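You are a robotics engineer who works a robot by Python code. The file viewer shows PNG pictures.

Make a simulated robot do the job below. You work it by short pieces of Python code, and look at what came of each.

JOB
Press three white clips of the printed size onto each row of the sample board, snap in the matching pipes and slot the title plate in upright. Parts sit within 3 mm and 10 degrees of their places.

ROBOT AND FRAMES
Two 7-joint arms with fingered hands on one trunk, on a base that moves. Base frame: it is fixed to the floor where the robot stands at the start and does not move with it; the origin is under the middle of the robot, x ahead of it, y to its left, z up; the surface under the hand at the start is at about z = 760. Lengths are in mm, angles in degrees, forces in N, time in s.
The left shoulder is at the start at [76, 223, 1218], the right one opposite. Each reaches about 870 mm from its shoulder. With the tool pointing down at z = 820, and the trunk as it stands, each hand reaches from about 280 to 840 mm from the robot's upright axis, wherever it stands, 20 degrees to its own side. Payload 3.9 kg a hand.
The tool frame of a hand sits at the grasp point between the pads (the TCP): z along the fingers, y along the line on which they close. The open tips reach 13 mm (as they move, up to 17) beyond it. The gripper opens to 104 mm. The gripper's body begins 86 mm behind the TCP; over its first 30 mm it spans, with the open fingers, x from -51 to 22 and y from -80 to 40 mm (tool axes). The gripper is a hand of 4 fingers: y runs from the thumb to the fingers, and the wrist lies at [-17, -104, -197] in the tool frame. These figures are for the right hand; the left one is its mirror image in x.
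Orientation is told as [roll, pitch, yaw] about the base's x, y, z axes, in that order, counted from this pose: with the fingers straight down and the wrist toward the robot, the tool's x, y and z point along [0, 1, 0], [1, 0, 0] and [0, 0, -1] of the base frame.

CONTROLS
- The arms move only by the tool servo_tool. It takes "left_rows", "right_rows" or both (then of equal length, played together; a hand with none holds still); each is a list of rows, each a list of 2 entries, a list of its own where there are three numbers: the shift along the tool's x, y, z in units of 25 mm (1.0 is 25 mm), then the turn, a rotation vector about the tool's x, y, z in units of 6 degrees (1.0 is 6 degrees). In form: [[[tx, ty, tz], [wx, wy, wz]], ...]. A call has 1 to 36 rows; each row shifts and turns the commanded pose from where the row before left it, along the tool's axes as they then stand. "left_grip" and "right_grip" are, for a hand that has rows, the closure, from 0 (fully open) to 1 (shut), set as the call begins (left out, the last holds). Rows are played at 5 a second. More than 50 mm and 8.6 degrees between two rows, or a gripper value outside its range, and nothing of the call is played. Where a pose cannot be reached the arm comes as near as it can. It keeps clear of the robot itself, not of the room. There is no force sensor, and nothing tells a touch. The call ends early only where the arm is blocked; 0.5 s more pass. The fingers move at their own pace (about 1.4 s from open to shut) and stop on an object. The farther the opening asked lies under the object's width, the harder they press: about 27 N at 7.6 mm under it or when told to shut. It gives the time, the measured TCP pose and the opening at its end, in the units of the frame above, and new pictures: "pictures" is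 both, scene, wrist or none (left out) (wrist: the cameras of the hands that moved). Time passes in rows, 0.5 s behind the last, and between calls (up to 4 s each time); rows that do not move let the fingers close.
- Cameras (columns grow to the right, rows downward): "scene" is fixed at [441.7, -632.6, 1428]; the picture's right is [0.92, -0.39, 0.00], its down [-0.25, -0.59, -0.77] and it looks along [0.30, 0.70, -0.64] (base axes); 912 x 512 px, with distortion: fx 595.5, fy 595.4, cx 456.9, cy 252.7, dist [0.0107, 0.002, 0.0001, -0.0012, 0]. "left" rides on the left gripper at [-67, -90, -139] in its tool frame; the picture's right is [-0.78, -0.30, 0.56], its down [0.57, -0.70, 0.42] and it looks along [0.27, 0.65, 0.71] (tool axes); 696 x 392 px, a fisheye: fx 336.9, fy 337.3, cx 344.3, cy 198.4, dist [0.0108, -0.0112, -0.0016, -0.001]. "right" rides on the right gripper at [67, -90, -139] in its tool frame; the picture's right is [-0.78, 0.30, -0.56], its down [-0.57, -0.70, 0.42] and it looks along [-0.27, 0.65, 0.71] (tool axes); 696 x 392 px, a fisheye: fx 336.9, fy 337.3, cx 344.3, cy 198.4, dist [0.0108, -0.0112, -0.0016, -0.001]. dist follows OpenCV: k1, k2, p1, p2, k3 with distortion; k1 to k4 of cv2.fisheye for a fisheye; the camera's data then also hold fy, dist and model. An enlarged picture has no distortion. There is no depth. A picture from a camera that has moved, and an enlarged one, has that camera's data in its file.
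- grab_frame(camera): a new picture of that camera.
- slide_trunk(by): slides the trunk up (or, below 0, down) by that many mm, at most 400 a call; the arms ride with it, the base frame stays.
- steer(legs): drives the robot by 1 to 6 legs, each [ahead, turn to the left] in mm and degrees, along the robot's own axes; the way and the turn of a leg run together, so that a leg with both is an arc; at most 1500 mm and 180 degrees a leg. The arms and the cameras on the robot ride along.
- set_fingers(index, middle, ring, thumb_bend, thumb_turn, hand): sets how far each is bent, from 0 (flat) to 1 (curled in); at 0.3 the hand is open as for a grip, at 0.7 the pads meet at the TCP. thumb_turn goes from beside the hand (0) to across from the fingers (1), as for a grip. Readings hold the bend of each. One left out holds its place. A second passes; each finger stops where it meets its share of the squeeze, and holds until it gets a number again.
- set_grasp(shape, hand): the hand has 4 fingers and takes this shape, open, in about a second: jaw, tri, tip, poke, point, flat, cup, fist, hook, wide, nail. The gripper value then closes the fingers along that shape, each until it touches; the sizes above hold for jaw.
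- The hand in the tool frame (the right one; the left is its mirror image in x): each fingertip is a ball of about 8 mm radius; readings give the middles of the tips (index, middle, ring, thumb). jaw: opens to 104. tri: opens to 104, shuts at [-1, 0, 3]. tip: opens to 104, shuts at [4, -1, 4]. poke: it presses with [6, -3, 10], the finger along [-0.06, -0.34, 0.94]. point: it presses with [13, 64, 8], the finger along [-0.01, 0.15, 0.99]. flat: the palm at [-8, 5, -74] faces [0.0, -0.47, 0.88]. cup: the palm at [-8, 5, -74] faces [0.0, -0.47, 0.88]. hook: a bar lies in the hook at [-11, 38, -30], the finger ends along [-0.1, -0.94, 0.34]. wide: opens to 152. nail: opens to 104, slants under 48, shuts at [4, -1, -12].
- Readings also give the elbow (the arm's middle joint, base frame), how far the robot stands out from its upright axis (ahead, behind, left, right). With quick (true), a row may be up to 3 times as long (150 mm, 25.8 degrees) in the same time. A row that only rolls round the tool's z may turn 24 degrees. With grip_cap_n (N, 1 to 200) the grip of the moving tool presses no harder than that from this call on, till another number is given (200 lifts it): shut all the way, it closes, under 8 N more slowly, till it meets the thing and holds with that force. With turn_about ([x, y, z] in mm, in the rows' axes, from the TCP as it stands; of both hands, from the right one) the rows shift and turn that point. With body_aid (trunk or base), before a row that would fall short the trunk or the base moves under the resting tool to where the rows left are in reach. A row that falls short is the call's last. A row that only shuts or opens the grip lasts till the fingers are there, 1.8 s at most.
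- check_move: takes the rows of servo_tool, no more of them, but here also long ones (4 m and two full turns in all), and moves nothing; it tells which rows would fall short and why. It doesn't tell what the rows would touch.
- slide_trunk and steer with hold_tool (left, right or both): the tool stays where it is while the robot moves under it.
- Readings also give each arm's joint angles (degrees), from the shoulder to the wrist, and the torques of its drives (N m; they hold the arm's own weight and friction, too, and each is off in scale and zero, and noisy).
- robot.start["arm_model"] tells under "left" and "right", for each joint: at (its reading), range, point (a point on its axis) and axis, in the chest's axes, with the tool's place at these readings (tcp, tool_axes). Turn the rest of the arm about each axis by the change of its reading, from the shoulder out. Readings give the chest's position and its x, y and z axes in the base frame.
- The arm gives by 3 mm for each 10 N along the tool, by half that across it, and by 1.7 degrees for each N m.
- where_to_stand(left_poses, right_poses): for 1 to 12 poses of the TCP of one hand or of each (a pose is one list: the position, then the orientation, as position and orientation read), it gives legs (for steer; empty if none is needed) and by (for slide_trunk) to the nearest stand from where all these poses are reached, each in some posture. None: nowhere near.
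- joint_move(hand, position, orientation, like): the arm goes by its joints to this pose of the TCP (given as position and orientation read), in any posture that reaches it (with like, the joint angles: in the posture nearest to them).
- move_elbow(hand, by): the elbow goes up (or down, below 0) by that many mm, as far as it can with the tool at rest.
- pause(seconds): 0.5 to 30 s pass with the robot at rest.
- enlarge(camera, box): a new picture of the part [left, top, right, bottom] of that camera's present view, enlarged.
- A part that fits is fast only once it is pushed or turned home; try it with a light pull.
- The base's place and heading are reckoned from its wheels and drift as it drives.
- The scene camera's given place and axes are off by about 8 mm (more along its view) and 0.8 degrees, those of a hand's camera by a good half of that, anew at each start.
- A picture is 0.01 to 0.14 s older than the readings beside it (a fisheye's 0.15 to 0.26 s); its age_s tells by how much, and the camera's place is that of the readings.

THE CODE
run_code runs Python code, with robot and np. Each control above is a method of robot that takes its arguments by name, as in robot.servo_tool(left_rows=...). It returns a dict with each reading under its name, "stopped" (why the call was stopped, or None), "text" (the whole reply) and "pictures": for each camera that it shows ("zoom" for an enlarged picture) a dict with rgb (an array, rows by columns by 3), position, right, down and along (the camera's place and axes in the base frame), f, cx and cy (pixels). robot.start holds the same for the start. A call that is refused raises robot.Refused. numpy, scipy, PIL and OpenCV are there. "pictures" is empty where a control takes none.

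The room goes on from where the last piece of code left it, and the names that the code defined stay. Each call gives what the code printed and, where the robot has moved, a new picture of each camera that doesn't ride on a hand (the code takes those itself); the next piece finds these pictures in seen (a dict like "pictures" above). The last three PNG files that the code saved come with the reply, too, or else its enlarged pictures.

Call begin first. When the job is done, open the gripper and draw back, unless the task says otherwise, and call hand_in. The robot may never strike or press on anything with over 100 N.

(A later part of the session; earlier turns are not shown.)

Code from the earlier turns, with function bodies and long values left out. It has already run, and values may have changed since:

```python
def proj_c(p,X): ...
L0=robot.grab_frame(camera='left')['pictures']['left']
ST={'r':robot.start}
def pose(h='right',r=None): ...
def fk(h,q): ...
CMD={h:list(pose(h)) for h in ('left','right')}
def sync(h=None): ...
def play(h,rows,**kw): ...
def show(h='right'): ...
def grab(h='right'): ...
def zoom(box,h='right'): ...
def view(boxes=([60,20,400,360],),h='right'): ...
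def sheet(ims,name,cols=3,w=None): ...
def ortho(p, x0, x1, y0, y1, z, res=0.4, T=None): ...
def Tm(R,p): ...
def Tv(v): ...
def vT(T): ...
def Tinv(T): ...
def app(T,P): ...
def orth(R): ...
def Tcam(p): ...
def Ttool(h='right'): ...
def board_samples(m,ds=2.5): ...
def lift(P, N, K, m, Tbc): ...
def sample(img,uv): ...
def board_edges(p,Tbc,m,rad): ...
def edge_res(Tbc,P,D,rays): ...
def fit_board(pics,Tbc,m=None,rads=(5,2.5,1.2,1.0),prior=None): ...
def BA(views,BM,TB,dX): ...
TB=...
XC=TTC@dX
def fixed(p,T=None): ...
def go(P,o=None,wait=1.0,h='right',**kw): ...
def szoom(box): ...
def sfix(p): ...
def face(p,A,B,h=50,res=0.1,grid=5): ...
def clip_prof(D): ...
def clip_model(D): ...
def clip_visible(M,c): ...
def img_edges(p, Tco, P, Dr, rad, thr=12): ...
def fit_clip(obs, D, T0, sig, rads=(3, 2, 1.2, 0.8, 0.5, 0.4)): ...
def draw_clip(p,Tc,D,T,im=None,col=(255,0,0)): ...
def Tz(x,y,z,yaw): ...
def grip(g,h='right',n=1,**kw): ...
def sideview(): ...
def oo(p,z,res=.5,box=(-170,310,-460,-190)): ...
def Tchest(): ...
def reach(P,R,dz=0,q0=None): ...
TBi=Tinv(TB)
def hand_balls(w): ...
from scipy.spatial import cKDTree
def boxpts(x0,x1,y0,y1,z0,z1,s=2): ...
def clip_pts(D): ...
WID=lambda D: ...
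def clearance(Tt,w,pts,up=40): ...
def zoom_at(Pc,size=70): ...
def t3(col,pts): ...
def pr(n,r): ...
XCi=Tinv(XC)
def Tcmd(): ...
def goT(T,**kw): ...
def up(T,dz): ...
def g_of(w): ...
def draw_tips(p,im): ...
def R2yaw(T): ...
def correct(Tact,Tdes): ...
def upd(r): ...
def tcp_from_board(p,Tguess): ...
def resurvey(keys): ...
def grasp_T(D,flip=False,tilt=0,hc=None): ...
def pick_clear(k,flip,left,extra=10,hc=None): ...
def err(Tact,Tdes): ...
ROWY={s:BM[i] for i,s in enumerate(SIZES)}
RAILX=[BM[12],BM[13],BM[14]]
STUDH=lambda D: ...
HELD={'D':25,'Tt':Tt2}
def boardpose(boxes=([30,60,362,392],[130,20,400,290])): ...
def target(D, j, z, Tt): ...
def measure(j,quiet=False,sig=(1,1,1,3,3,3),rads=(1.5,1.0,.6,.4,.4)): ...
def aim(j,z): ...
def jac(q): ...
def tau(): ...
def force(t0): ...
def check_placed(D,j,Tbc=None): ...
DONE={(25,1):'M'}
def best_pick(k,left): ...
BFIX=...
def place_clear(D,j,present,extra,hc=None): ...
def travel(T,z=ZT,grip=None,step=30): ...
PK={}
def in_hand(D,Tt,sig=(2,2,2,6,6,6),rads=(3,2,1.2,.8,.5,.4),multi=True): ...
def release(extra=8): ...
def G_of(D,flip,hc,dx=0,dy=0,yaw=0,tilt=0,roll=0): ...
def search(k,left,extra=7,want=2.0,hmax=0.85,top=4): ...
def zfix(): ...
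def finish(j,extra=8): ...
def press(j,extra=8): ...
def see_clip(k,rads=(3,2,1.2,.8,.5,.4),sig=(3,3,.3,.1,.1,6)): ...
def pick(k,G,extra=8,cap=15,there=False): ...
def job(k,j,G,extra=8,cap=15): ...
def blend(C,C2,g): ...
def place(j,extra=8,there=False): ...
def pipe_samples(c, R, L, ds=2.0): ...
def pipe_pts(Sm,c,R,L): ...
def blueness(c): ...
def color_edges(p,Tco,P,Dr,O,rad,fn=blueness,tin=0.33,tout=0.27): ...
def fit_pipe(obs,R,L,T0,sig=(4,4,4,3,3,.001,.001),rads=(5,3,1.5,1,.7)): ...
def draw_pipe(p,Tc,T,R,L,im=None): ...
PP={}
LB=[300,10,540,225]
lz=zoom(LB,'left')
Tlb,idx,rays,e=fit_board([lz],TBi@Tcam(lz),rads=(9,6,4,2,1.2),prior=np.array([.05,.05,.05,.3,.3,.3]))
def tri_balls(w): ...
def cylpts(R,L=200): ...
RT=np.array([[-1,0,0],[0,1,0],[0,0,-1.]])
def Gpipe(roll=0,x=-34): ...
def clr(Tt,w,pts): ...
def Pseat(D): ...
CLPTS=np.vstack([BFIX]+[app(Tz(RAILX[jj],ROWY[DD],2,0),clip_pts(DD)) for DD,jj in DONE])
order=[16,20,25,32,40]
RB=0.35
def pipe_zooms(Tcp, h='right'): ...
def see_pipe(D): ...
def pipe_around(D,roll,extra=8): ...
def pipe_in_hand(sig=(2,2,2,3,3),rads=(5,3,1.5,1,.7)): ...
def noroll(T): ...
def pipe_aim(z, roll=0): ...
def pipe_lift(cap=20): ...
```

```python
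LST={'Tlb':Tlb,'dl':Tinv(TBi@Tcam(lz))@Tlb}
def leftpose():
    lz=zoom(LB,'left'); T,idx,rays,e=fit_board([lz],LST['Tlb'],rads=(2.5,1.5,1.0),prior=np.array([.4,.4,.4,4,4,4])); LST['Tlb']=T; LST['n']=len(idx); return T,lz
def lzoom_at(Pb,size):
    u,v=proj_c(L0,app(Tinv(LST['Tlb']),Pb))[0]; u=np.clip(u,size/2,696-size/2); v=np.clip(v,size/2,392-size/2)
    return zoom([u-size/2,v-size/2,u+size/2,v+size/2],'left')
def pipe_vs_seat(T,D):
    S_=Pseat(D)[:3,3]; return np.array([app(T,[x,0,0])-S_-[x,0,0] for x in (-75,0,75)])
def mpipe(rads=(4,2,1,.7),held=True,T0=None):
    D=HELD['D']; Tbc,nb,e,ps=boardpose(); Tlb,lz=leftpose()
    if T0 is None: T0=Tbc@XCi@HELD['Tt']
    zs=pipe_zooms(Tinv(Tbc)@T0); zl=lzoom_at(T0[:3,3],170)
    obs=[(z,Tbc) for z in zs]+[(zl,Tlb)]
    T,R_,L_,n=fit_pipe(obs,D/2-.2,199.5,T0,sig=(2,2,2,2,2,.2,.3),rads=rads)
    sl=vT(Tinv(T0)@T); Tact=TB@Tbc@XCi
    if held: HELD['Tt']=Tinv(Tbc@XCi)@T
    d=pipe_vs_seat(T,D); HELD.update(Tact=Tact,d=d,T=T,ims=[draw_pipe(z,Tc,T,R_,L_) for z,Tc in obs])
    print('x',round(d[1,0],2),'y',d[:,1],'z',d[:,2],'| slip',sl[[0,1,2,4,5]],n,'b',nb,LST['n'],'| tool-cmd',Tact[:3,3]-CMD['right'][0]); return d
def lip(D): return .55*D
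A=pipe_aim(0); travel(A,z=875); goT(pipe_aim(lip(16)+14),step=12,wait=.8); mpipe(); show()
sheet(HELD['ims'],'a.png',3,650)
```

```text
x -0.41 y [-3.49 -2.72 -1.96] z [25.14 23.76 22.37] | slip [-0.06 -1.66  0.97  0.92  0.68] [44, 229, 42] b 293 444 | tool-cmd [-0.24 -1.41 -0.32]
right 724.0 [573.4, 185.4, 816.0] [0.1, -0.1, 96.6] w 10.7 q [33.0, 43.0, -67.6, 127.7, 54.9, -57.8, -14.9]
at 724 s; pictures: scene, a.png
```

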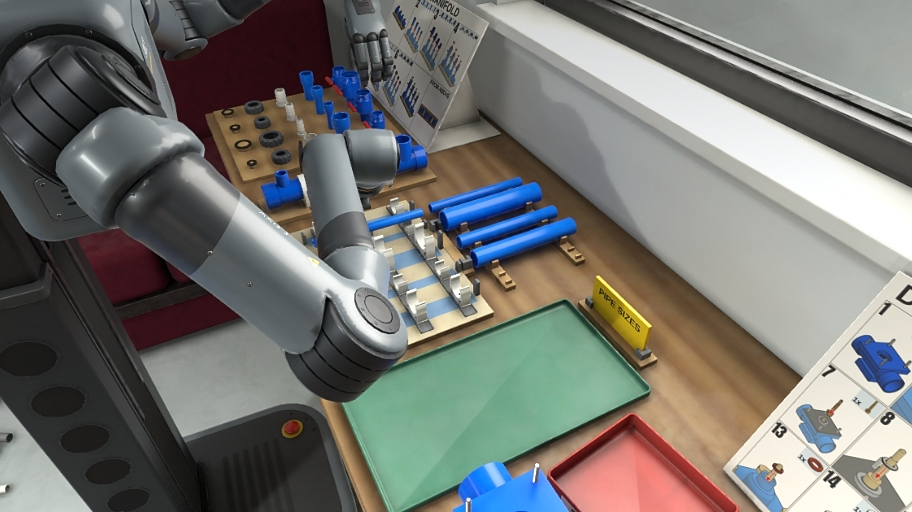

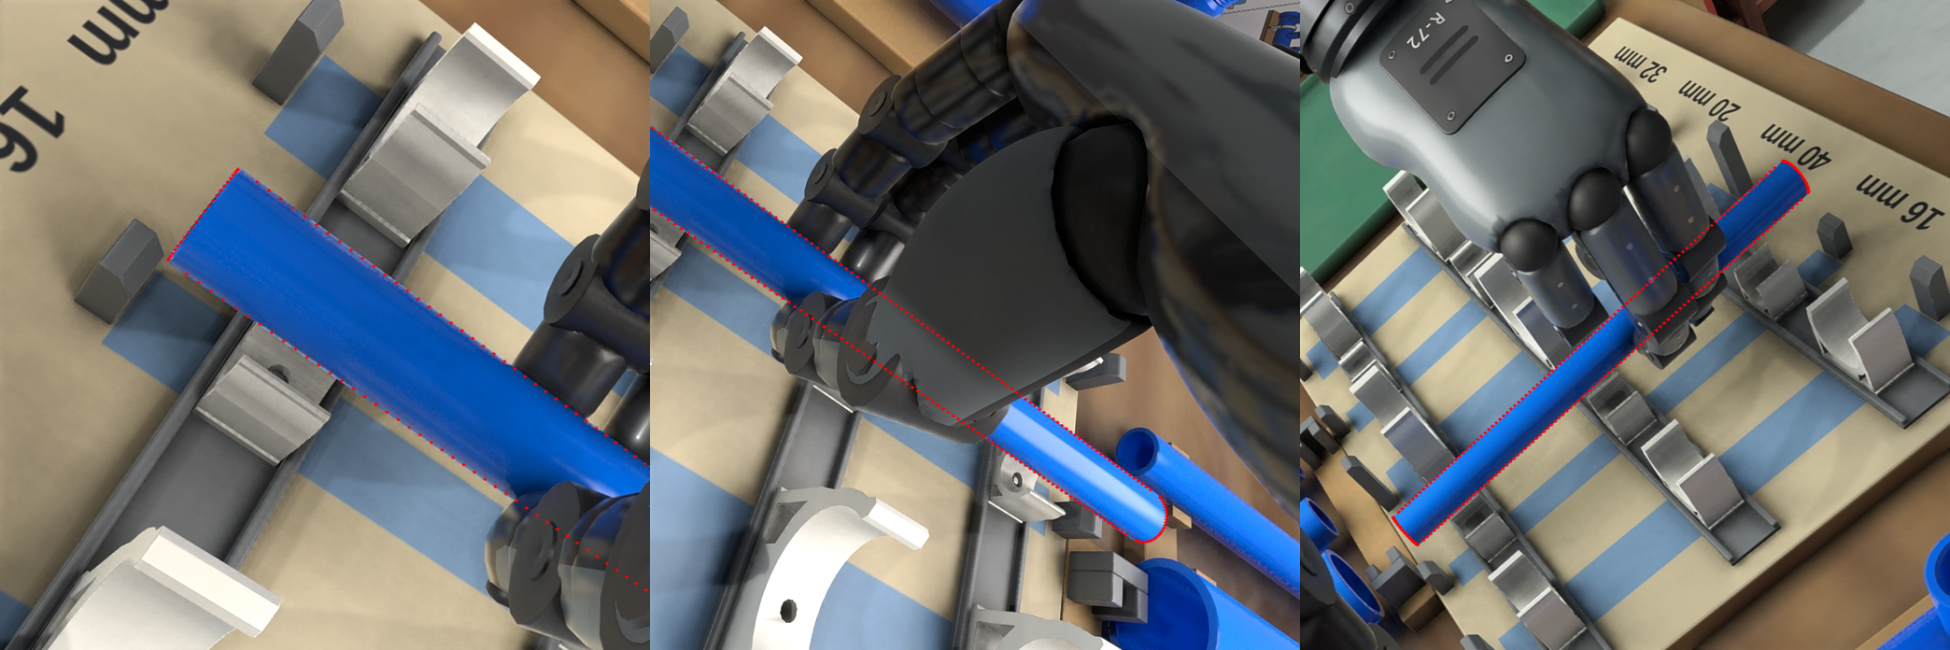

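```python
def pipe_align(z,tol=0.8):
    for it in range(6):
        goT(blend(Tcmd(),correct(HELD['Tact'],pipe_aim(z)),1 if it==0 else .7),step=5,wait=.6); d=mpipe()
        if abs(d[:,1]).max()<tol+.08*it and abs(d[1,0])<.8 and abs(d[0,2]-d[2,2])<1.3: return
    raise RuntimeError('pipe not aligned')
pipe_align(lip(16)+4); t0=tau(); HELD['t0']=t0
for i in range(6):
    goT(up(Tcmd(),-3),step=1.5,wait=.5); d=mpipe(); F=force(t0); print('    F',F)
    if F[2]>14 or abs(d[:,1]).max()>2.5: break
sheet(HELD['ims'],'a.png',3,650)
```

```text
x 1.93 y [ 0.78 -0.61 -2.  ] z [12.34 14.42 16.49] | slip [-0.2  -1.21  0.32 -1.07 -1.49] [44, 215, 37] b 256 417 | tool-cmd [ 1.84 -0.83  0.59]
x -0.59 y [ 0.22  0.02 -0.17] z [13.08 13.83 14.57] | slip [-0.05  0.25  0.18 -0.17  0.39] [44, 214, 22] b 245 423 | tool-cmd [ 0.72 -0.86  1.  ]
x -0.62 y [-1.48 -0.25  0.97] z [13.67 12.61 11.54] | slip [ 0.32  0.79 -0.52  0.8   1.28] [42, 214, 34] b 239 431 | tool-cmd [ 0.03 -1.77  1.13]
x 0.99 y [-0.39  0.2   0.79] z [13.24 12.47 11.69] | slip [ 0.07  0.12 -0.1   0.02  0.01] [39, 224, 37] b 242 434 | tool-cmd [ 1.14 -1.61  1.18]
x -0.28 y [0.7  0.61 0.52] z [13.36 13.09 12.82] | slip [-0.02  0.02 -0.03 -0.01 -0.01] [43, 222, 36] b 243 416 | tool-cmd [ 0.54 -1.    1.63]
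x -0.76 y [-0.53 -0.6  -0.67] z [10.17  9.87  9.57] | slip [-0.04 -0.15  0.11  0.01  0.02] [42, 218, 36] b 240 426 | tool-cmd [ 0.19 -2.12  1.27]
    F [ 0.15  0.47 -0.5 ]
x -0.74 y [-0.68 -0.54 -0.4 ] z [7.16 6.92 6.68] | slip [-0.19 -0.23 -0.1  -0.07  0.1 ] [38, 220, 33] b 224 427 | tool-cmd [ 0.37 -1.83  1.38]
    F [ 0.27  1.01 -0.75]
x -0.58 y [-0.17 -0.15 -0.13] z [3.3  4.65 5.99] | slip [-0.04 -0.3   0.71 -1.15 -0.34] [30, 200, 34] b 233 408 | tool-cmd [ 0.53 -1.28  1.33]
    F [ 0.34  1.33 -0.43]
x -0.74 y [ 0.24  0.11 -0.03] z [1.24 0.84 0.44] | slip [ 0.06  0.12 -0.88  1.32  0.17] [30, 188, 27] b 219 382 | tool-cmd [ 0.27 -0.97  1.41]
    F [ 0.69  1.41 -1.12]
x 0.0 y [0.27 0.28 0.3 ] z [-0.07  0.13  0.32] | slip [ 0.4  -0.01  0.78 -0.29  0.09] [24, 175, 23] b 223 383 | tool-cmd [ 0.59 -0.9   2.82]
    F [0.88 1.28 3.52]
x 0.0 y [0.28 0.28 0.27] z [-0.18  0.02  0.23] | slip [-0.03 -0.18  0.4   0.06  0.01] [25, 168, 22] b 225 383 | tool-cmd [ 0.61 -0.8   5.25]
    F [0.31 0.38 7.59]
at 737 s; pictures: scene, a.png
```

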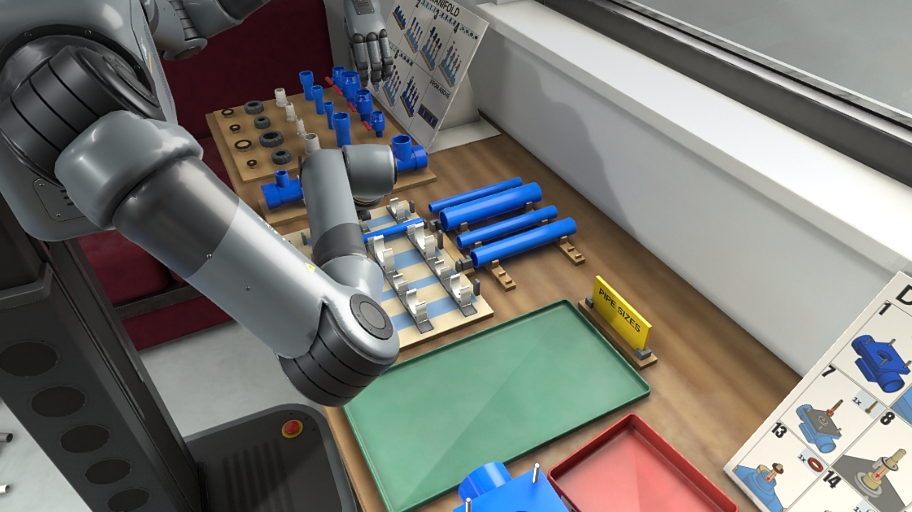

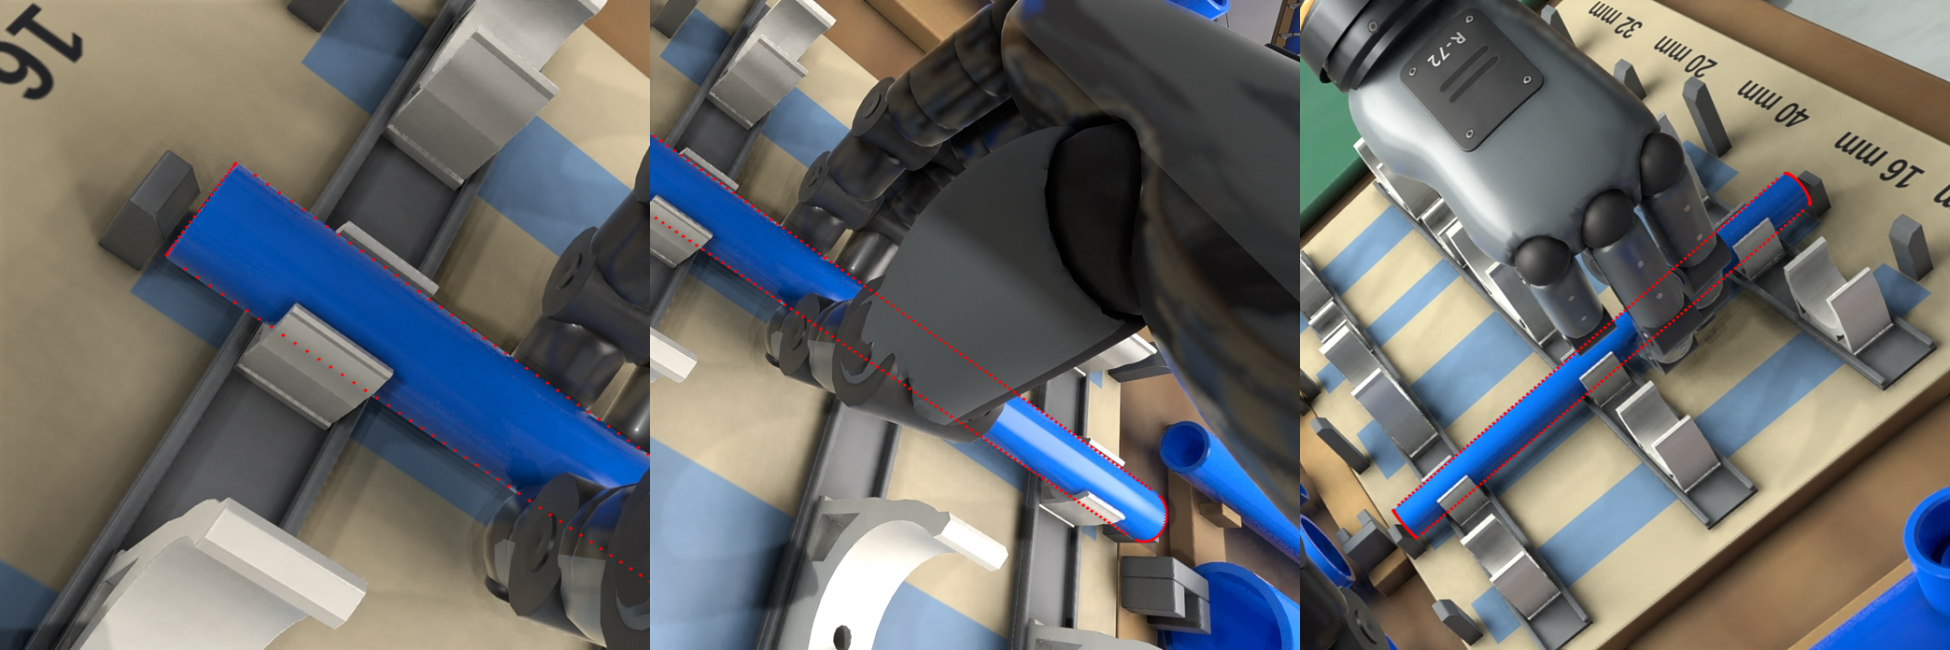

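```python
goT(up(Tcmd(),-5),step=1.5,wait=.5); d=mpipe(); F=force(t0); print('    F',F)
goT(up(Tcmd(),(F[2]+3)*.55),step=2,wait=.5); d=mpipe(); F=force(t0); print('    F',F)
for i in range(3):
    if F[2]<-5 or d[:,2].max()>1.2: break
    goT(up(Tcmd(),1.5),step=2,wait=.5); d=mpipe(); F=force(t0); print('    F',F)
sheet(HELD['ims'],'a.png',3,500)
```

```text
x 0.04 y [0.28 0.26 0.24] z [-0.14  0.04  0.23] | slip [ 0.04 -0.59  0.98  0.27  0.02] [25, 169, 24] b 215 389 | tool-cmd [ 0.59 -0.46  9.04]
    F [ 2.06 -0.43 14.56]
x 0.02 y [0.24 0.29 0.35] z [-0.02  0.04  0.1 ] | slip [ 0.13  0.87 -1.76 -0.32  0.02] [25, 172, 21] b 221 379 | tool-cmd [ 0.48 -0.89  1.51]
    F [ 2.65  2.39 -0.98]
x -0.02 y [0.19 0.23 0.28] z [0.03 0.06 0.1 ] | slip [-0.15  0.08 -0.05 -0.06 -0.04] [22, 169, 22] b 216 382 | tool-cmd [ 0.62 -1.03  0.15]
    F [ 1.85  3.78 -2.45]
x -0.02 y [0.21 0.25 0.3 ] z [0.03 0.07 0.11] | slip [ 0.03  0.44 -0.5  -0.07 -0.02] [22, 169, 21] b 230 386 | tool-cmd [ 0.61 -1.33 -0.71]
    F [ 2.12  4.62 -6.26]
at 742 s; pictures: scene, a.png
```

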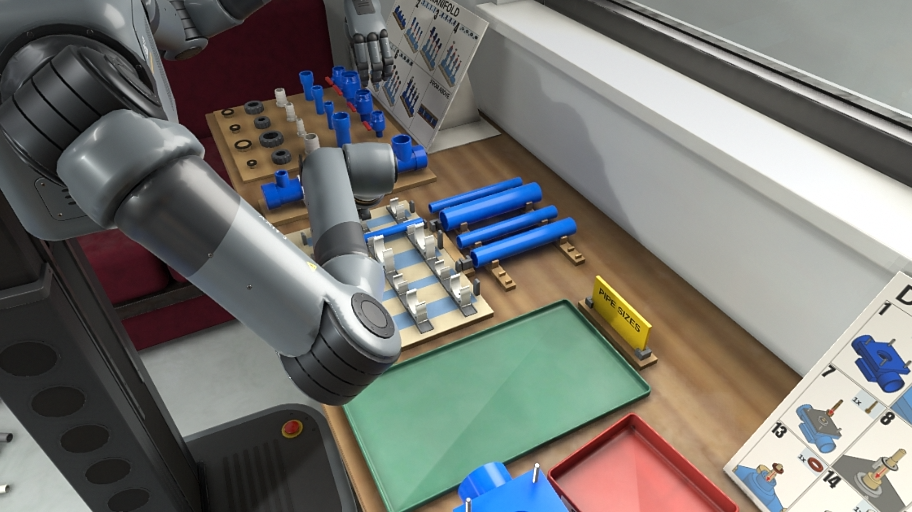

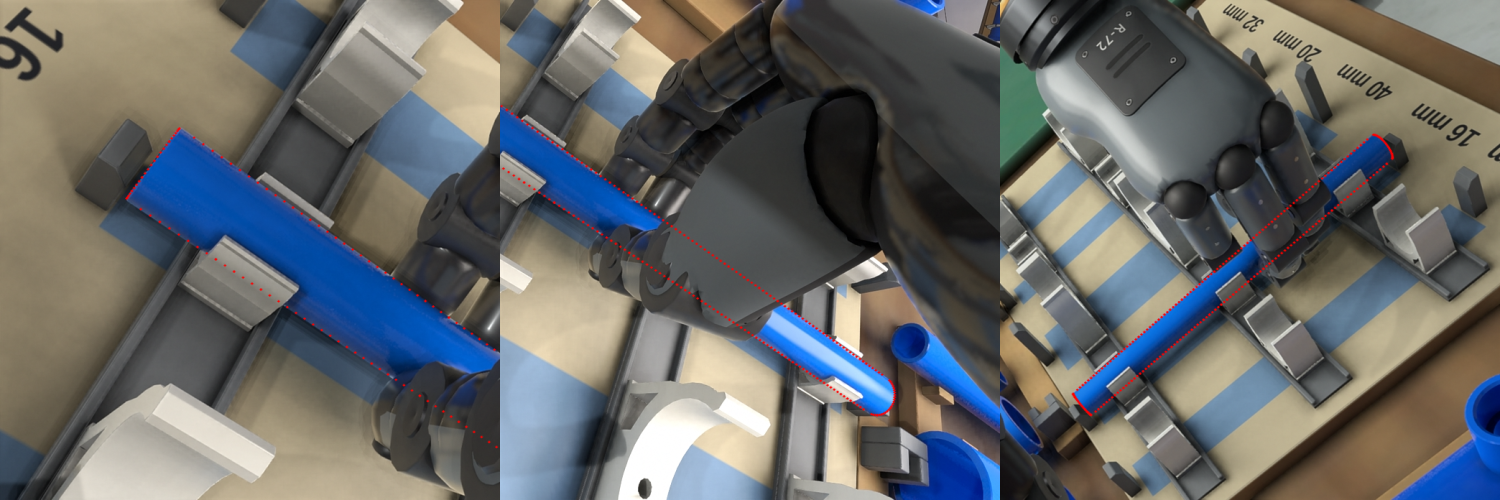

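```python
def pipe_release():
    D=HELD['D']; F=force(HELD['t0']); goT(up(Tcmd(),-(2-F[2])*.5),step=2,wait=0)
    Tt=HELD['Tt']; c=Tt[:3,3]-Tt[:3,0]*Tt[0,3]/Tt[0,0]; off=c[1]+.4
    grip(g_of(D+max(10,2*abs(off)+5))); goT(up(Tcmd(),55),step=8,wait=.6)
    mpipe(held=False,T0=Pseat(D),rads=(2,1,.7)); PIPES_IN.append(D)
def pipe_place():
    D=HELD['D']
    travel(pipe_aim(0),z=max(875,850+D/2+10)); goT(pipe_aim(lip(D)+14),step=12,wait=.8); mpipe()
    pipe_align(lip(D)+4); t0=tau(); HELD['t0']=t0; d=HELD['d']
    while d[1,2]>2.0:
        goT(up(Tcmd(),-min(5,d[1,2]-.5)),step=1.5,wait=.5); d=mpipe(); F=force(t0); print('    F',F)
        if F[2]>9 and d[1,2]>2.0: raise RuntimeError('blocked')
        if abs(d[:,1]).max()>2.5 or abs(d[1,0])>2.2: raise RuntimeError('off line')
    goT(up(Tcmd(),-d[1,2]-8),step=1.5,wait=.5); d=mpipe(); F=force(t0); print('    F',F)
    if F[2]<13: goT(up(Tcmd(),-(15-F[2])*.6),step=1.5,wait=.5); d=mpipe(); F=force(t0); print('    F',F)
    if abs(d[:,2]).max()>1: raise RuntimeError('not home')
    goT(up(Tcmd(),(F[2]+3)*.6),step=2,wait=.5); d=mpipe(); F=force(t0); print('    pull',F)
    for i in range(3):
        if F[2]<-5 or d[:,2].max()>1.2: break
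        goT(up(Tcmd(),1.7),step=2,wait=.5); d=mpipe(); F=force(t0); print('    pull',F)
    if d[:,2].max()>1.0: raise RuntimeError('came up')
    pipe_release()
PIPES_IN=[]
pipe_release(); i0=HELD['ims'][2]
try: pipe_around(20,-12); pipe_lift()
finally: sheet([i0]+PK['ims'],'a.png',3,600); show()
```

```text
x 0.02 y [0.25 0.24 0.23] z [-0.06  0.01  0.08] | slip [ 0.02  0.24  0.01 -0.05 -0.01] [44, 277, 27] b 357 444 | tool-cmd [-0.96 -0.87  1.83]
pipe 20 seen [ 0.52  0.12 -0.03 -0.    0.03 -0.01] [47, 140, 8] board 273 0.17 [ 0.57 -0.86  0.15]
pipe 20 seen [ 0.41  0.14 -0.04 -0.    0.03  0.  ] [24, 101, 8] board 246 0.25 [ 0.58 -0.22  1.06]
[ 0.94 -1.53  0.77  0.24 -0.06  0.02]
pipe 20 seen [ 0.37  0.1  -0.05 -0.    0.03 -0.05] [23, 85, 12] board 228 0.35 [ 0.13 -1.02 -0.1 ]
[-0.65  0.15  0.52  0.24 -0.05 -0.  ]
in hand [ 0.15 -0.52 -1.79 -0.    0.82 -1.62] 19.81 [21, 122, 23] w 14.6
[[8.2, 14.1, 3.5], [-10.9, 13.1, 4.9], [-30.4, -4.9, -63.8], [-0.4, -15.7, 2.2]] [ -33.51   -0.43    4.47    2.4  -178.05   19.08]
right 760.9 [805.5, 248.8, 869.8] [-0.1, 12.1, 94.8] w 14.6 q [65.4, 15.6, -60.6, 71.7, 76.8, -71.3, -32.6]
at 761 s; pictures: scene, a.png
```

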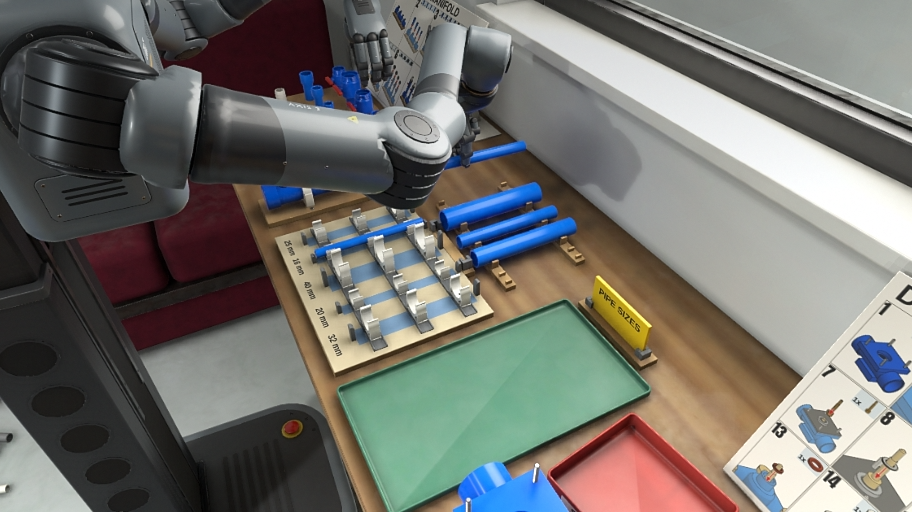

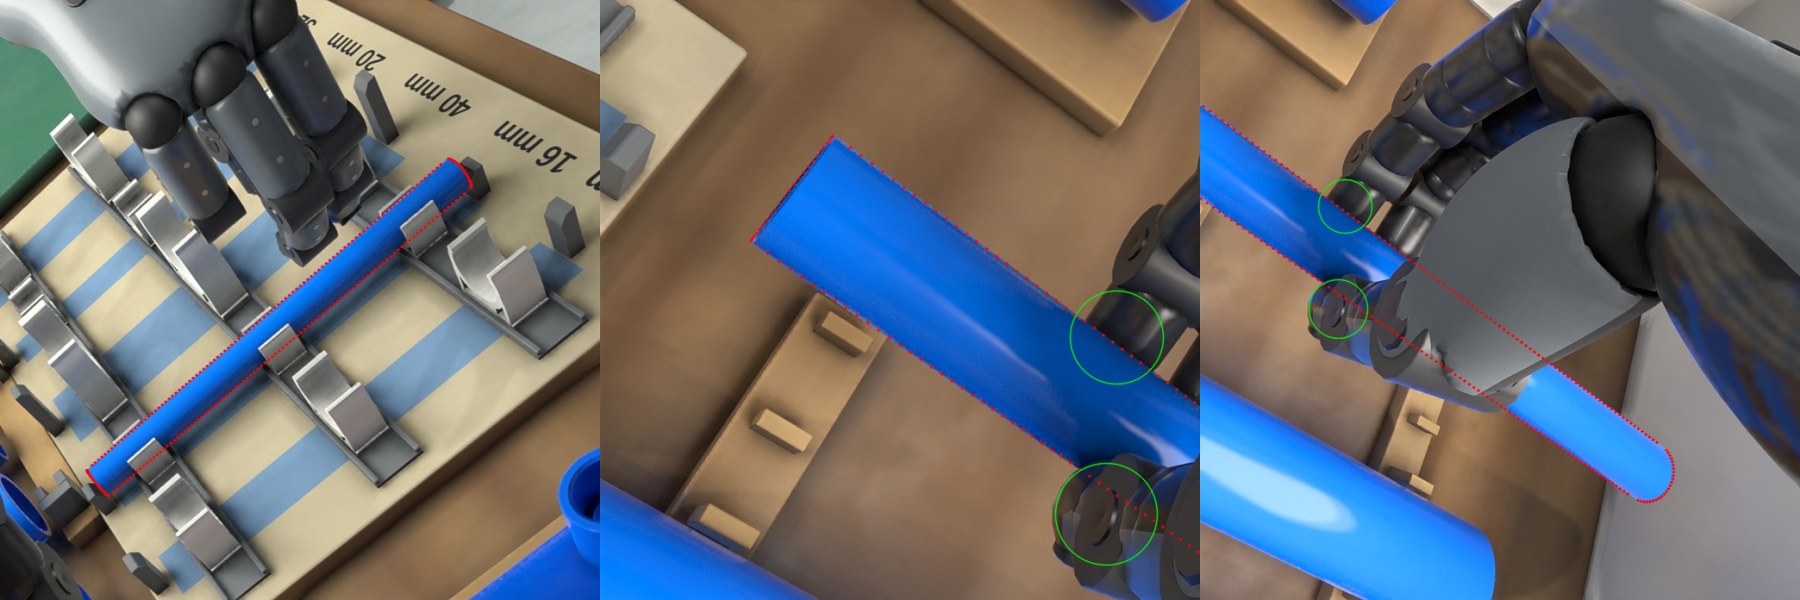

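```python
try: pipe_place()
finally: sheet(HELD['ims'],'a.png',3,600); show()
print([(r_,clr(PP[32][0]@Gpipe(r_),32+8,np.vstack([app(PP[E][0],cylpts(E/2)) for E in (25,40)]))) for r_ in (0,8,12)],[(r_,clr(PP[25][0]@Gpipe(r_),25+8,app(PP[40][0],cylpts(20)))) for r_ in (0,8,12)])
```

```text
x 0.2 y [-1.82 -0.55  0.72] z [27.63 26.52 25.4 ] | slip [0.44 0.1  0.77 0.97 0.86] [31, 219, 28] b 414 479 | tool-cmd [-0.19 -0.46  0.8 ]
x -0.32 y [ 1.35  0.12 -1.1 ] z [15.18 15.43 15.67] | slip [-0.41 -0.54  0.04 -0.23 -1.05] [43, 210, 30] b 354 456 | tool-cmd [-0.16  0.11  1.19]
x -0.07 y [ 0.82  0.23 -0.36] z [14.91 15.15 15.38] | slip [-0.03 -0.03  0.01  0.01 -0.02] [41, 221, 33] b 354 431 | tool-cmd [-0.14  0.42  1.13]
x 0.08 y [-0.95 -0.41  0.12] z [10.59 10.6  10.62] | slip [ 0.26  0.69 -0.17  0.34  0.8 ] [28, 212, 32] b 336 434 | tool-cmd [-0.14 -0.94  1.61]
    F [-0.64 -1.01  1.36]
x 0.53 y [0.47 0.66 0.86] z [6.04 6.3  6.56] | slip [-0.02 -0.08  0.02 -0.24 -0.21] [28, 178, 35] b 313 452 | tool-cmd [0.23 0.26 2.3 ]
    F [ 0.26  0.08 -0.25]
x 1.28 y [0.2  0.49 0.77] z [0.13 0.33 0.53] | slip [0.   0.03 0.15 0.07 0.07] [21, 162, 31] b 304 466 | tool-cmd [0.99 0.16 1.17]
    F [-0.53 -0.51  0.8 ]
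x 0.14 y [0.27 0.3  0.34] z [-0.08  0.06  0.21] | slip [-0.29 -0.38  1.93  0.14 -0.3 ] [21, 176, 22] b 293 444 | tool-cmd [0.1  0.65 7.33]
    F [-1.76 -0.87 13.64]
x 0.16 y [0.22 0.26 0.3 ] z [0.23 0.18 0.13] | slip [ 0.05 -0.01 -1.84 -0.26  0.08] [26, 163, 25] b 321 444 | tool-cmd [ 0.12  0.24 -0.49]
    pull [-2.04  1.77 -4.5 ]
x 0.21 y [0.29 0.32 0.36] z [ 0.1   0.03 -0.04] | slip [ 0.05  0.16 -0.57 -0.04  0.02] [34, 168, 24] b 316 459 | tool-cmd [ 0.13  0.04 -1.78]
    pull [-1.63  2.43 -7.67]
x 0.04 y [0.29 0.33 0.36] z [0.04 0.03 0.02] | slip [0.04 0.33 0.03 0.01 0.02] [38, 244, 22] b 503 472 | tool-cmd [0.86 0.21 1.5 ]
right 783.2 [587.9, 53.2, 847.7] [-1.8, 0.3, 95.8] w 32.9 q [21.4, 68.4, -49.9, 140.0, 72.7, -54.4, -31.2]
[(0, 5.8), (8, 7.4), (12, 8.2)] [(0, 0.2), (8, 3.5), (12, 5.5)]
at 783 s; pictures: scene, a.png
```

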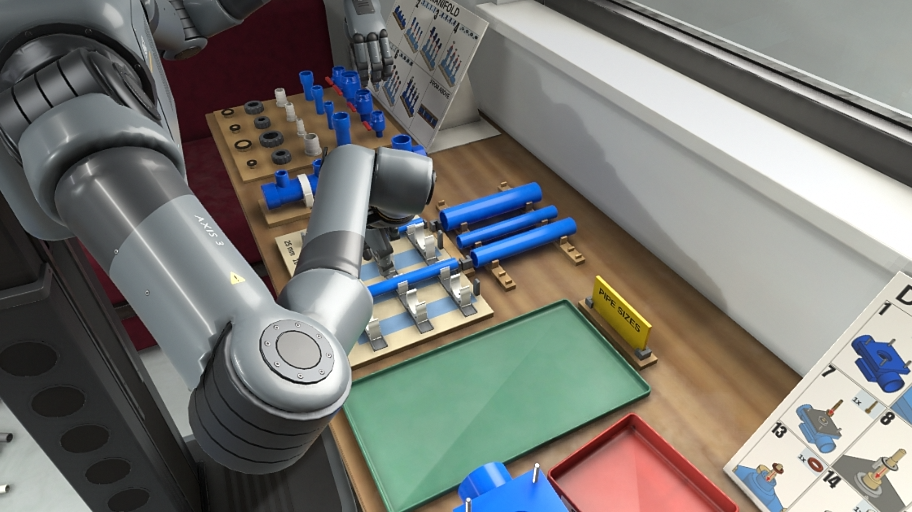

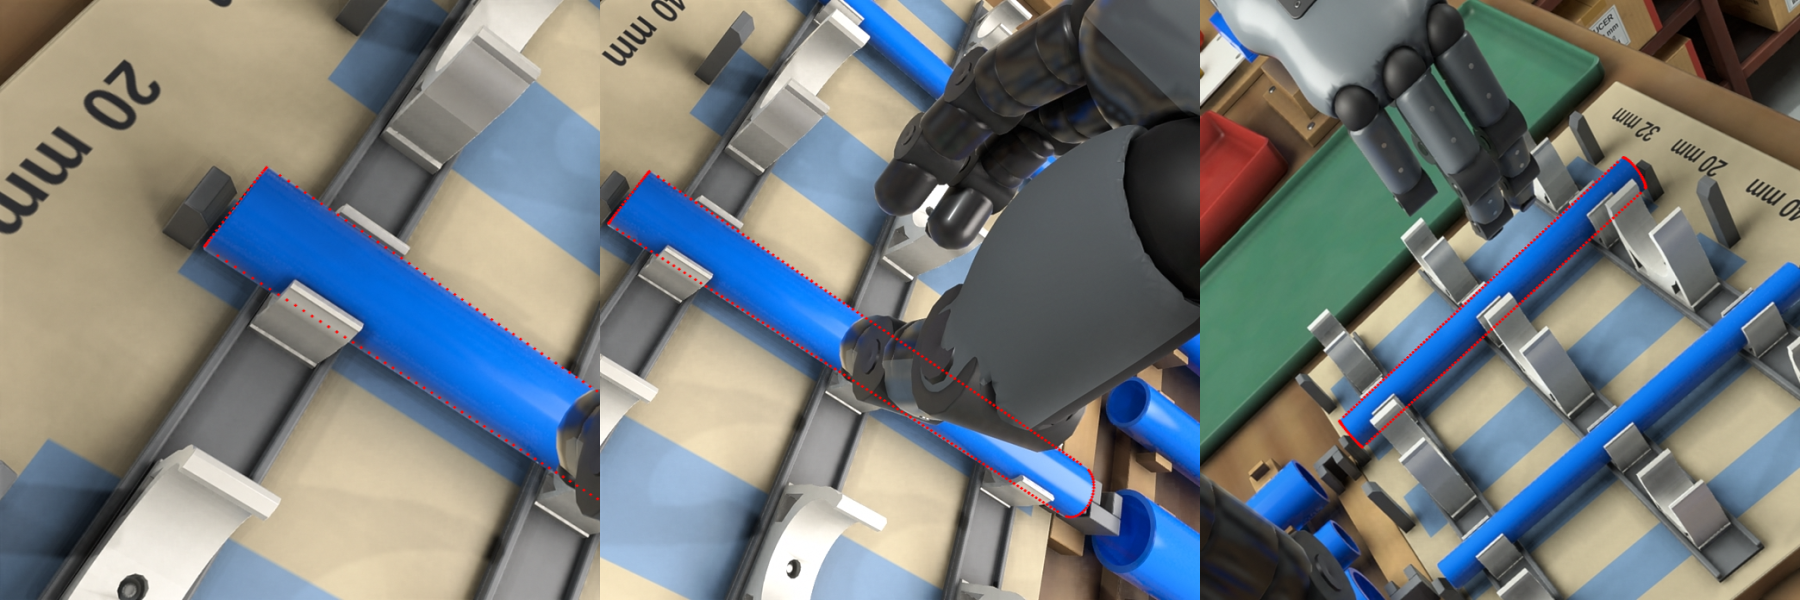

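```python
def relocate_left():
    lz=zoom(LB,'left'); T,idx,rays,e=fit_board([lz],TBi@Tcam(lz)@LST['dl'],rads=(4,2.5,1.5,1.0),prior=np.array([.2,.2,.2,2,2,2])); LST['Tlb']=T; print('left cam',len(idx),e,vT(Tinv(TBi@Tcam(lz)@LST['dl'])@T))
r=upd(robot.slide_trunk(by=45)); upd(robot.pause(seconds=.5)); sync(); show(); relocate_left()
try: pipe_around(32,4); pipe_lift(cap=22)
finally: sheet(PK['ims'],'a.png',2,600); show()
```

```text
right 784.9 [587.3, 52.1, 893.4] [-1.8, 0.3, 95.8] w 32.9 q [22.3, 69.2, -50.6, 140.3, 73.1, -53.7, -30.8]
left cam 485 0.10565973006337881 [-1.02  1.48  0.99  0.08 -0.04 -0.07]
pipe 32 seen [ 0.08 -0.56 -0.06  0.    0.02  0.45] [26, 103, 13] board 329 0.18 [ 0.13 -0.26  0.24]
pipe 32 seen [-0.06 -0.64 -0.06 -0.    0.02  0.47] [21, 93, 20] board 308 0.18 [-0.65  0.08 -1.1 ]
[-0.39 -1.24 -1.72  0.17  0.08  0.35]
pipe 32 seen [-0.4  -1.01 -0.    0.    0.01  0.58] [14, 59, 21] board 280 0.2 [-0.39  0.36 -0.33]
[-1.36 -1.68  1.26 -0.31 -0.12 -0.09]
pipe 32 seen [-0.09 -0.97 -0.06 -0.    0.03  0.64] [15, 59, 21] board 280 0.21 [ 0.39  0.33 -0.78]
[ 0.57  0.38 -0.14 -0.29 -0.12 -0.01]
in hand [ 0.31  0.88 -3.46  0.    1.23 -0.27] 30.99 [10, 42, 17] w 25.4
[[9.5, 20.2, 3.0], [-11.5, 19.2, 3.8], [-30.6, -5.0, -64.1], [-0.9, -21.4, 2.2]] [ -34.94    0.51    6.82    0.51 -178.75   -6.72]
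right 798.8 [819.8, 69.9, 877.1] [0.9, -4.4, 95.5] w 25.4 q [47.7, 40.3, -48.8, 82.1, 96.6, -67.2, -59.7]
at 799 s; pictures: scene, a.png
```

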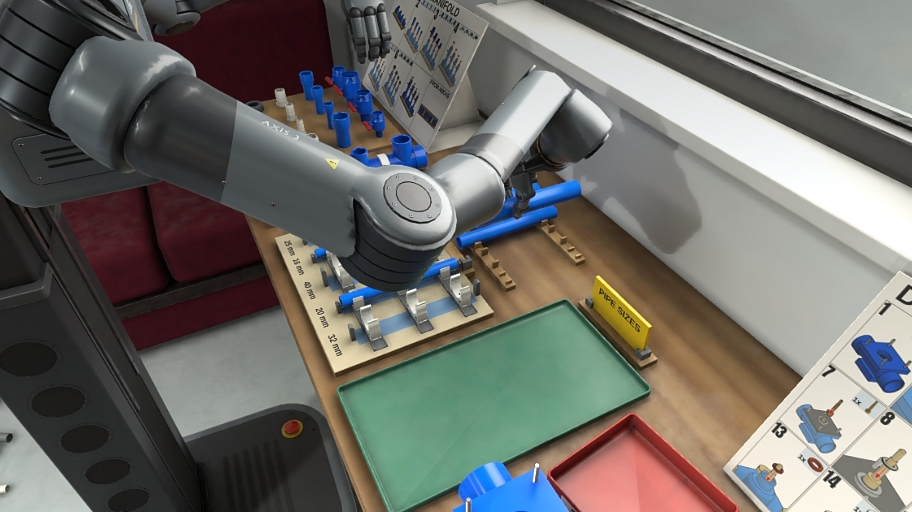

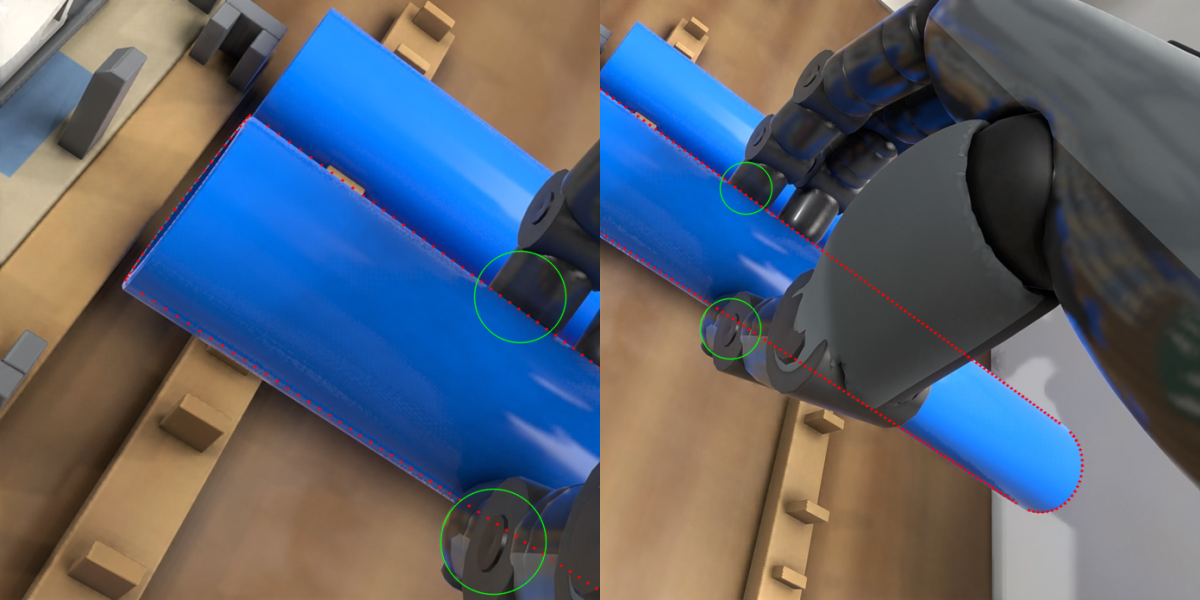

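```python
try: pipe_place()
finally: sheet(HELD['ims'],'a.png',3,600); show()
```

```text
x -0.4 y [ 0.79 -0.11 -1.02] z [31.1  31.34 31.57] | slip [-0.29 -1.17 -0.22 -0.03 -1.  ] [34, 136, 35] b 260 475 | tool-cmd [-0.19  0.87 -0.18]
x 1.56 y [0.58 0.3  0.03] z [20.73 20.87 21.  ] | slip [ 0.01 -0.01  0.09  0.04 -0.01] [31, 202, 30] b 239 460 | tool-cmd [ 1.29  1.42 -1.09]
x 1.43 y [-1.9  -0.45  1.  ] z [20.83 22.64 24.44] | slip [ 0.54  0.79  0.81 -1.37  1.23] [37, 193, 25] b 237 462 | tool-cmd [ 1.82  0.15 -0.62]
x 0.17 y [-1.08 -0.27  0.55] z [21.31 21.56 21.81] | slip [-0.02 -0.07 -0.15 -0.    0.02] [36, 177, 25] b 240 470 | tool-cmd [ 1.61 -0.09 -0.7 ]
x -0.19 y [0.38 0.57 0.76] z [22.13 22.05 21.96] | slip [-0.01  0.01 -0.03 -0.02  0.02] [37, 183, 22] b 238 463 | tool-cmd [ 1.34  0.61 -0.12]
x -0.09 y [ 0.79  0.17 -0.46] z [16.55 16.51 16.48] | slip [-0.27 -0.35  0.01 -0.03 -0.63] [36, 175, 24] b 233 467 | tool-cmd [ 1.72  0.58 -0.67]
    F [-0.06 -0.43  0.14]
x -0.75 y [ 0.53 -0.08 -0.7 ] z [11.81 11.8  11.79] | slip [ 0.03  0.1  -0.07  0.01  0.01] [33, 186, 24] b 258 461 | tool-cmd [ 1.06  0.18 -0.31]
    F [-0.04  0.04 -0.91]
x -0.89 y [ 0.45  0.04 -0.36] z [8.2  8.19 8.17] | slip [-0.01 -0.1   0.11  0.    0.14] [30, 188, 19] b 264 442 | tool-cmd [0.91 0.38 0.95]
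    F [ 0.34  0.08 -1.18]
x -0.66 y [-0.08 -0.25 -0.42] z [2.29 2.43 2.57] | slip [ 0.    0.28 -0.15 -0.14  0.14] [26, 178, 26] b 250 451 | tool-cmd [ 1.18 -0.18  0.36]
    F [ 0.09  0.66 -1.47]
x -1.32 y [ 0.56  0.07 -0.42] z [0.21 1.33 2.45] | slip [-0.35 -0.44  0.32 -0.68 -0.37] [18, 167, 23] b 253 460 | tool-cmd [0.82 0.48 0.82]
    F [ 0.27  0.2  -0.81]
x 0.06 y [ 0.36  0.04 -0.28] z [0.28 0.31 0.34] | slip [ 0.34 -0.54  0.71  1.14  0.32] [19, 165, 15] b 244 435 | tool-cmd [1.79 1.08 8.17]
    F [ 0.49 -3.39 16.53]
x 0.06 y [ 0.44  0.11 -0.21] z [0.27 0.22 0.17] | slip [-0.04  0.85 -2.09 -0.36 -0.06] [25, 185, 24] b 248 432 | tool-cmd [ 1.93  0.47 -1.21]
    pull [-0.89 -1.11 -5.41]
x 0.05 y [ 0.3  -0.02 -0.34] z [0.31 0.28 0.26] | slip [ 0.05 -0.02  0.28  0.02 -0.24] [39, 253, 20] b 379 454 | tool-cmd [2.36 0.78 0.73]
right 823.9 [591.8, -12.6, 860.9] [0.2, 0.4, 94.9] w 43.9 q [15.4, 76.3, -45.3, 135.7, 84.5, -50.5, -44.6]
at 824 s; pictures: scene, a.png
```

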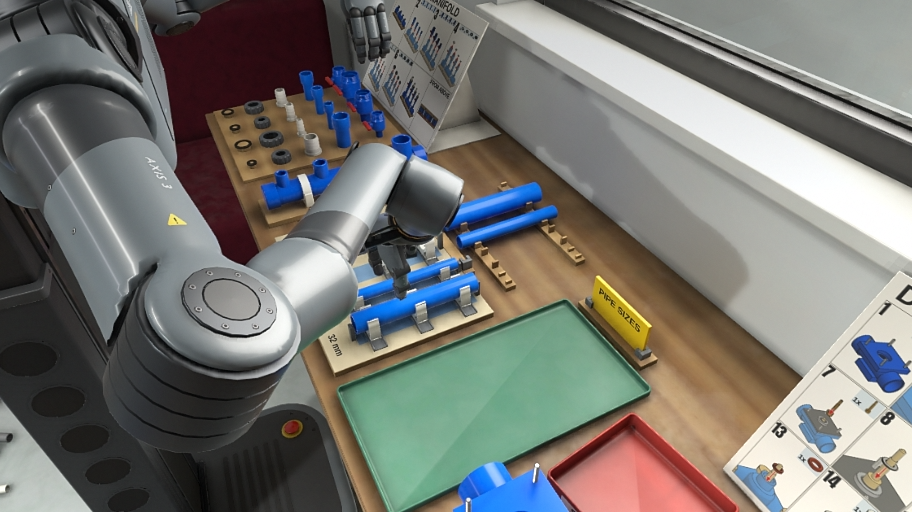

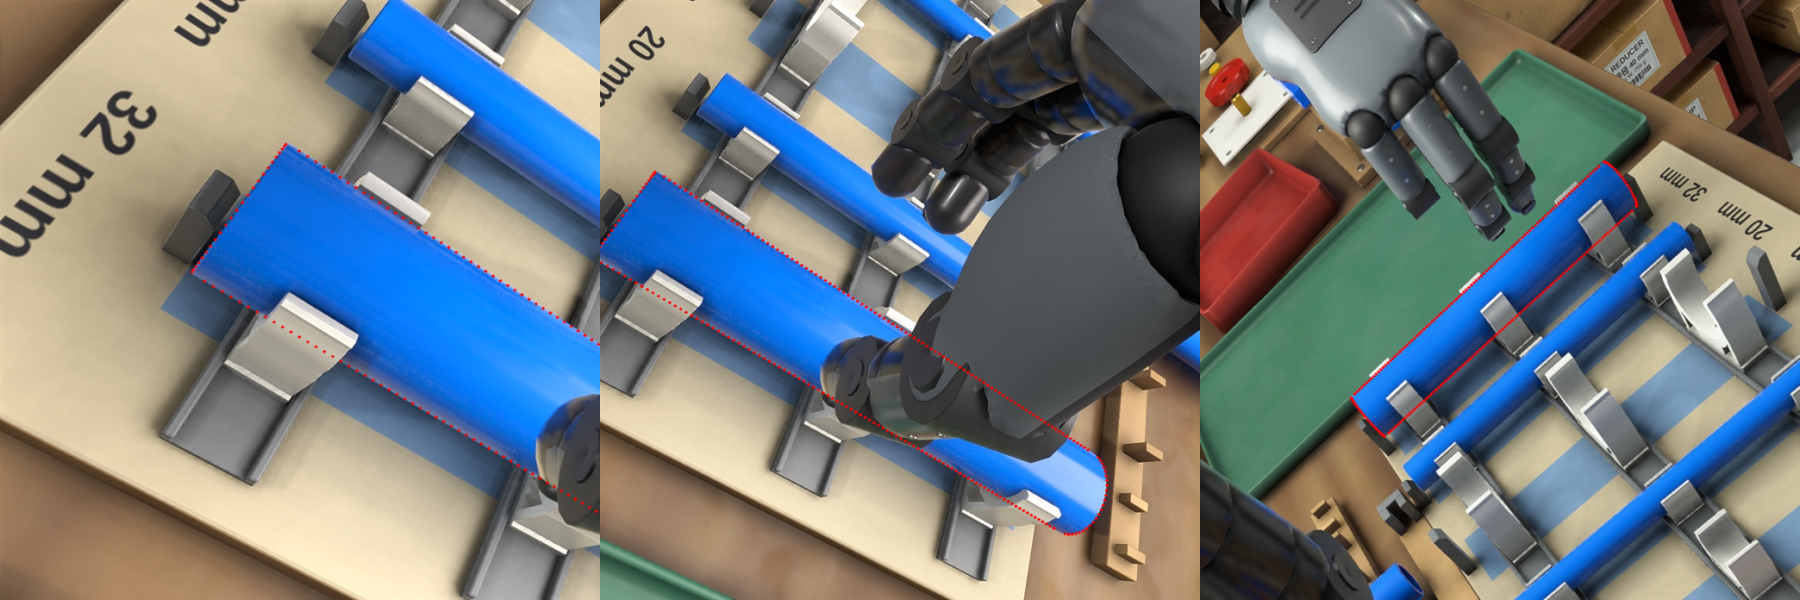

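```python
try: pipe_around(25,11); pipe_lift(cap=22)
finally: sheet(PK['ims'],'a.png',2,500); show()
```

```text
pipe 25 seen [ 0.31  0.11 -0.07 -0.    0.02 -0.01] [29, 96, 24] board 249 0.21 [0.84 0.5  0.09]
pipe 25 seen [ 0.35  0.06 -0.06 -0.    0.02 -0.02] [13, 89, 21] board 222 0.27 [-0.35 -0.33  1.06]
[ 2.53 -0.62  1.45 -0.13  0.04 -0.07]
pipe 25 seen [ 0.14 -0.13 -0.02 -0.   -0.   -0.08] [19, 69, 20] board 216 0.29 [-0.2  -0.1   0.27]
[-1.92  0.58 -1.03  0.22 -0.13 -0.09]
in hand [-0.25 -1.54 -1.97 -0.    1.91 -1.64] 24.83 [19, 56, 18] w 17.3
[[7.7, 16.0, 4.0], [-10.5, 15.8, 4.0], [-29.6, -3.4, -64.4], [0.9, -19.3, 3.2]] [ -31.89   -1.78    5.91    2.94 -177.59  -16.76]
right 837.9 [814.7, 125.2, 872.3] [0.2, -10.7, 94.8] w 17.3 q [47.0, 35.1, -48.5, 80.3, 97.4, -62.4, -60.1]
at 838 s; pictures: scene, a.png
```

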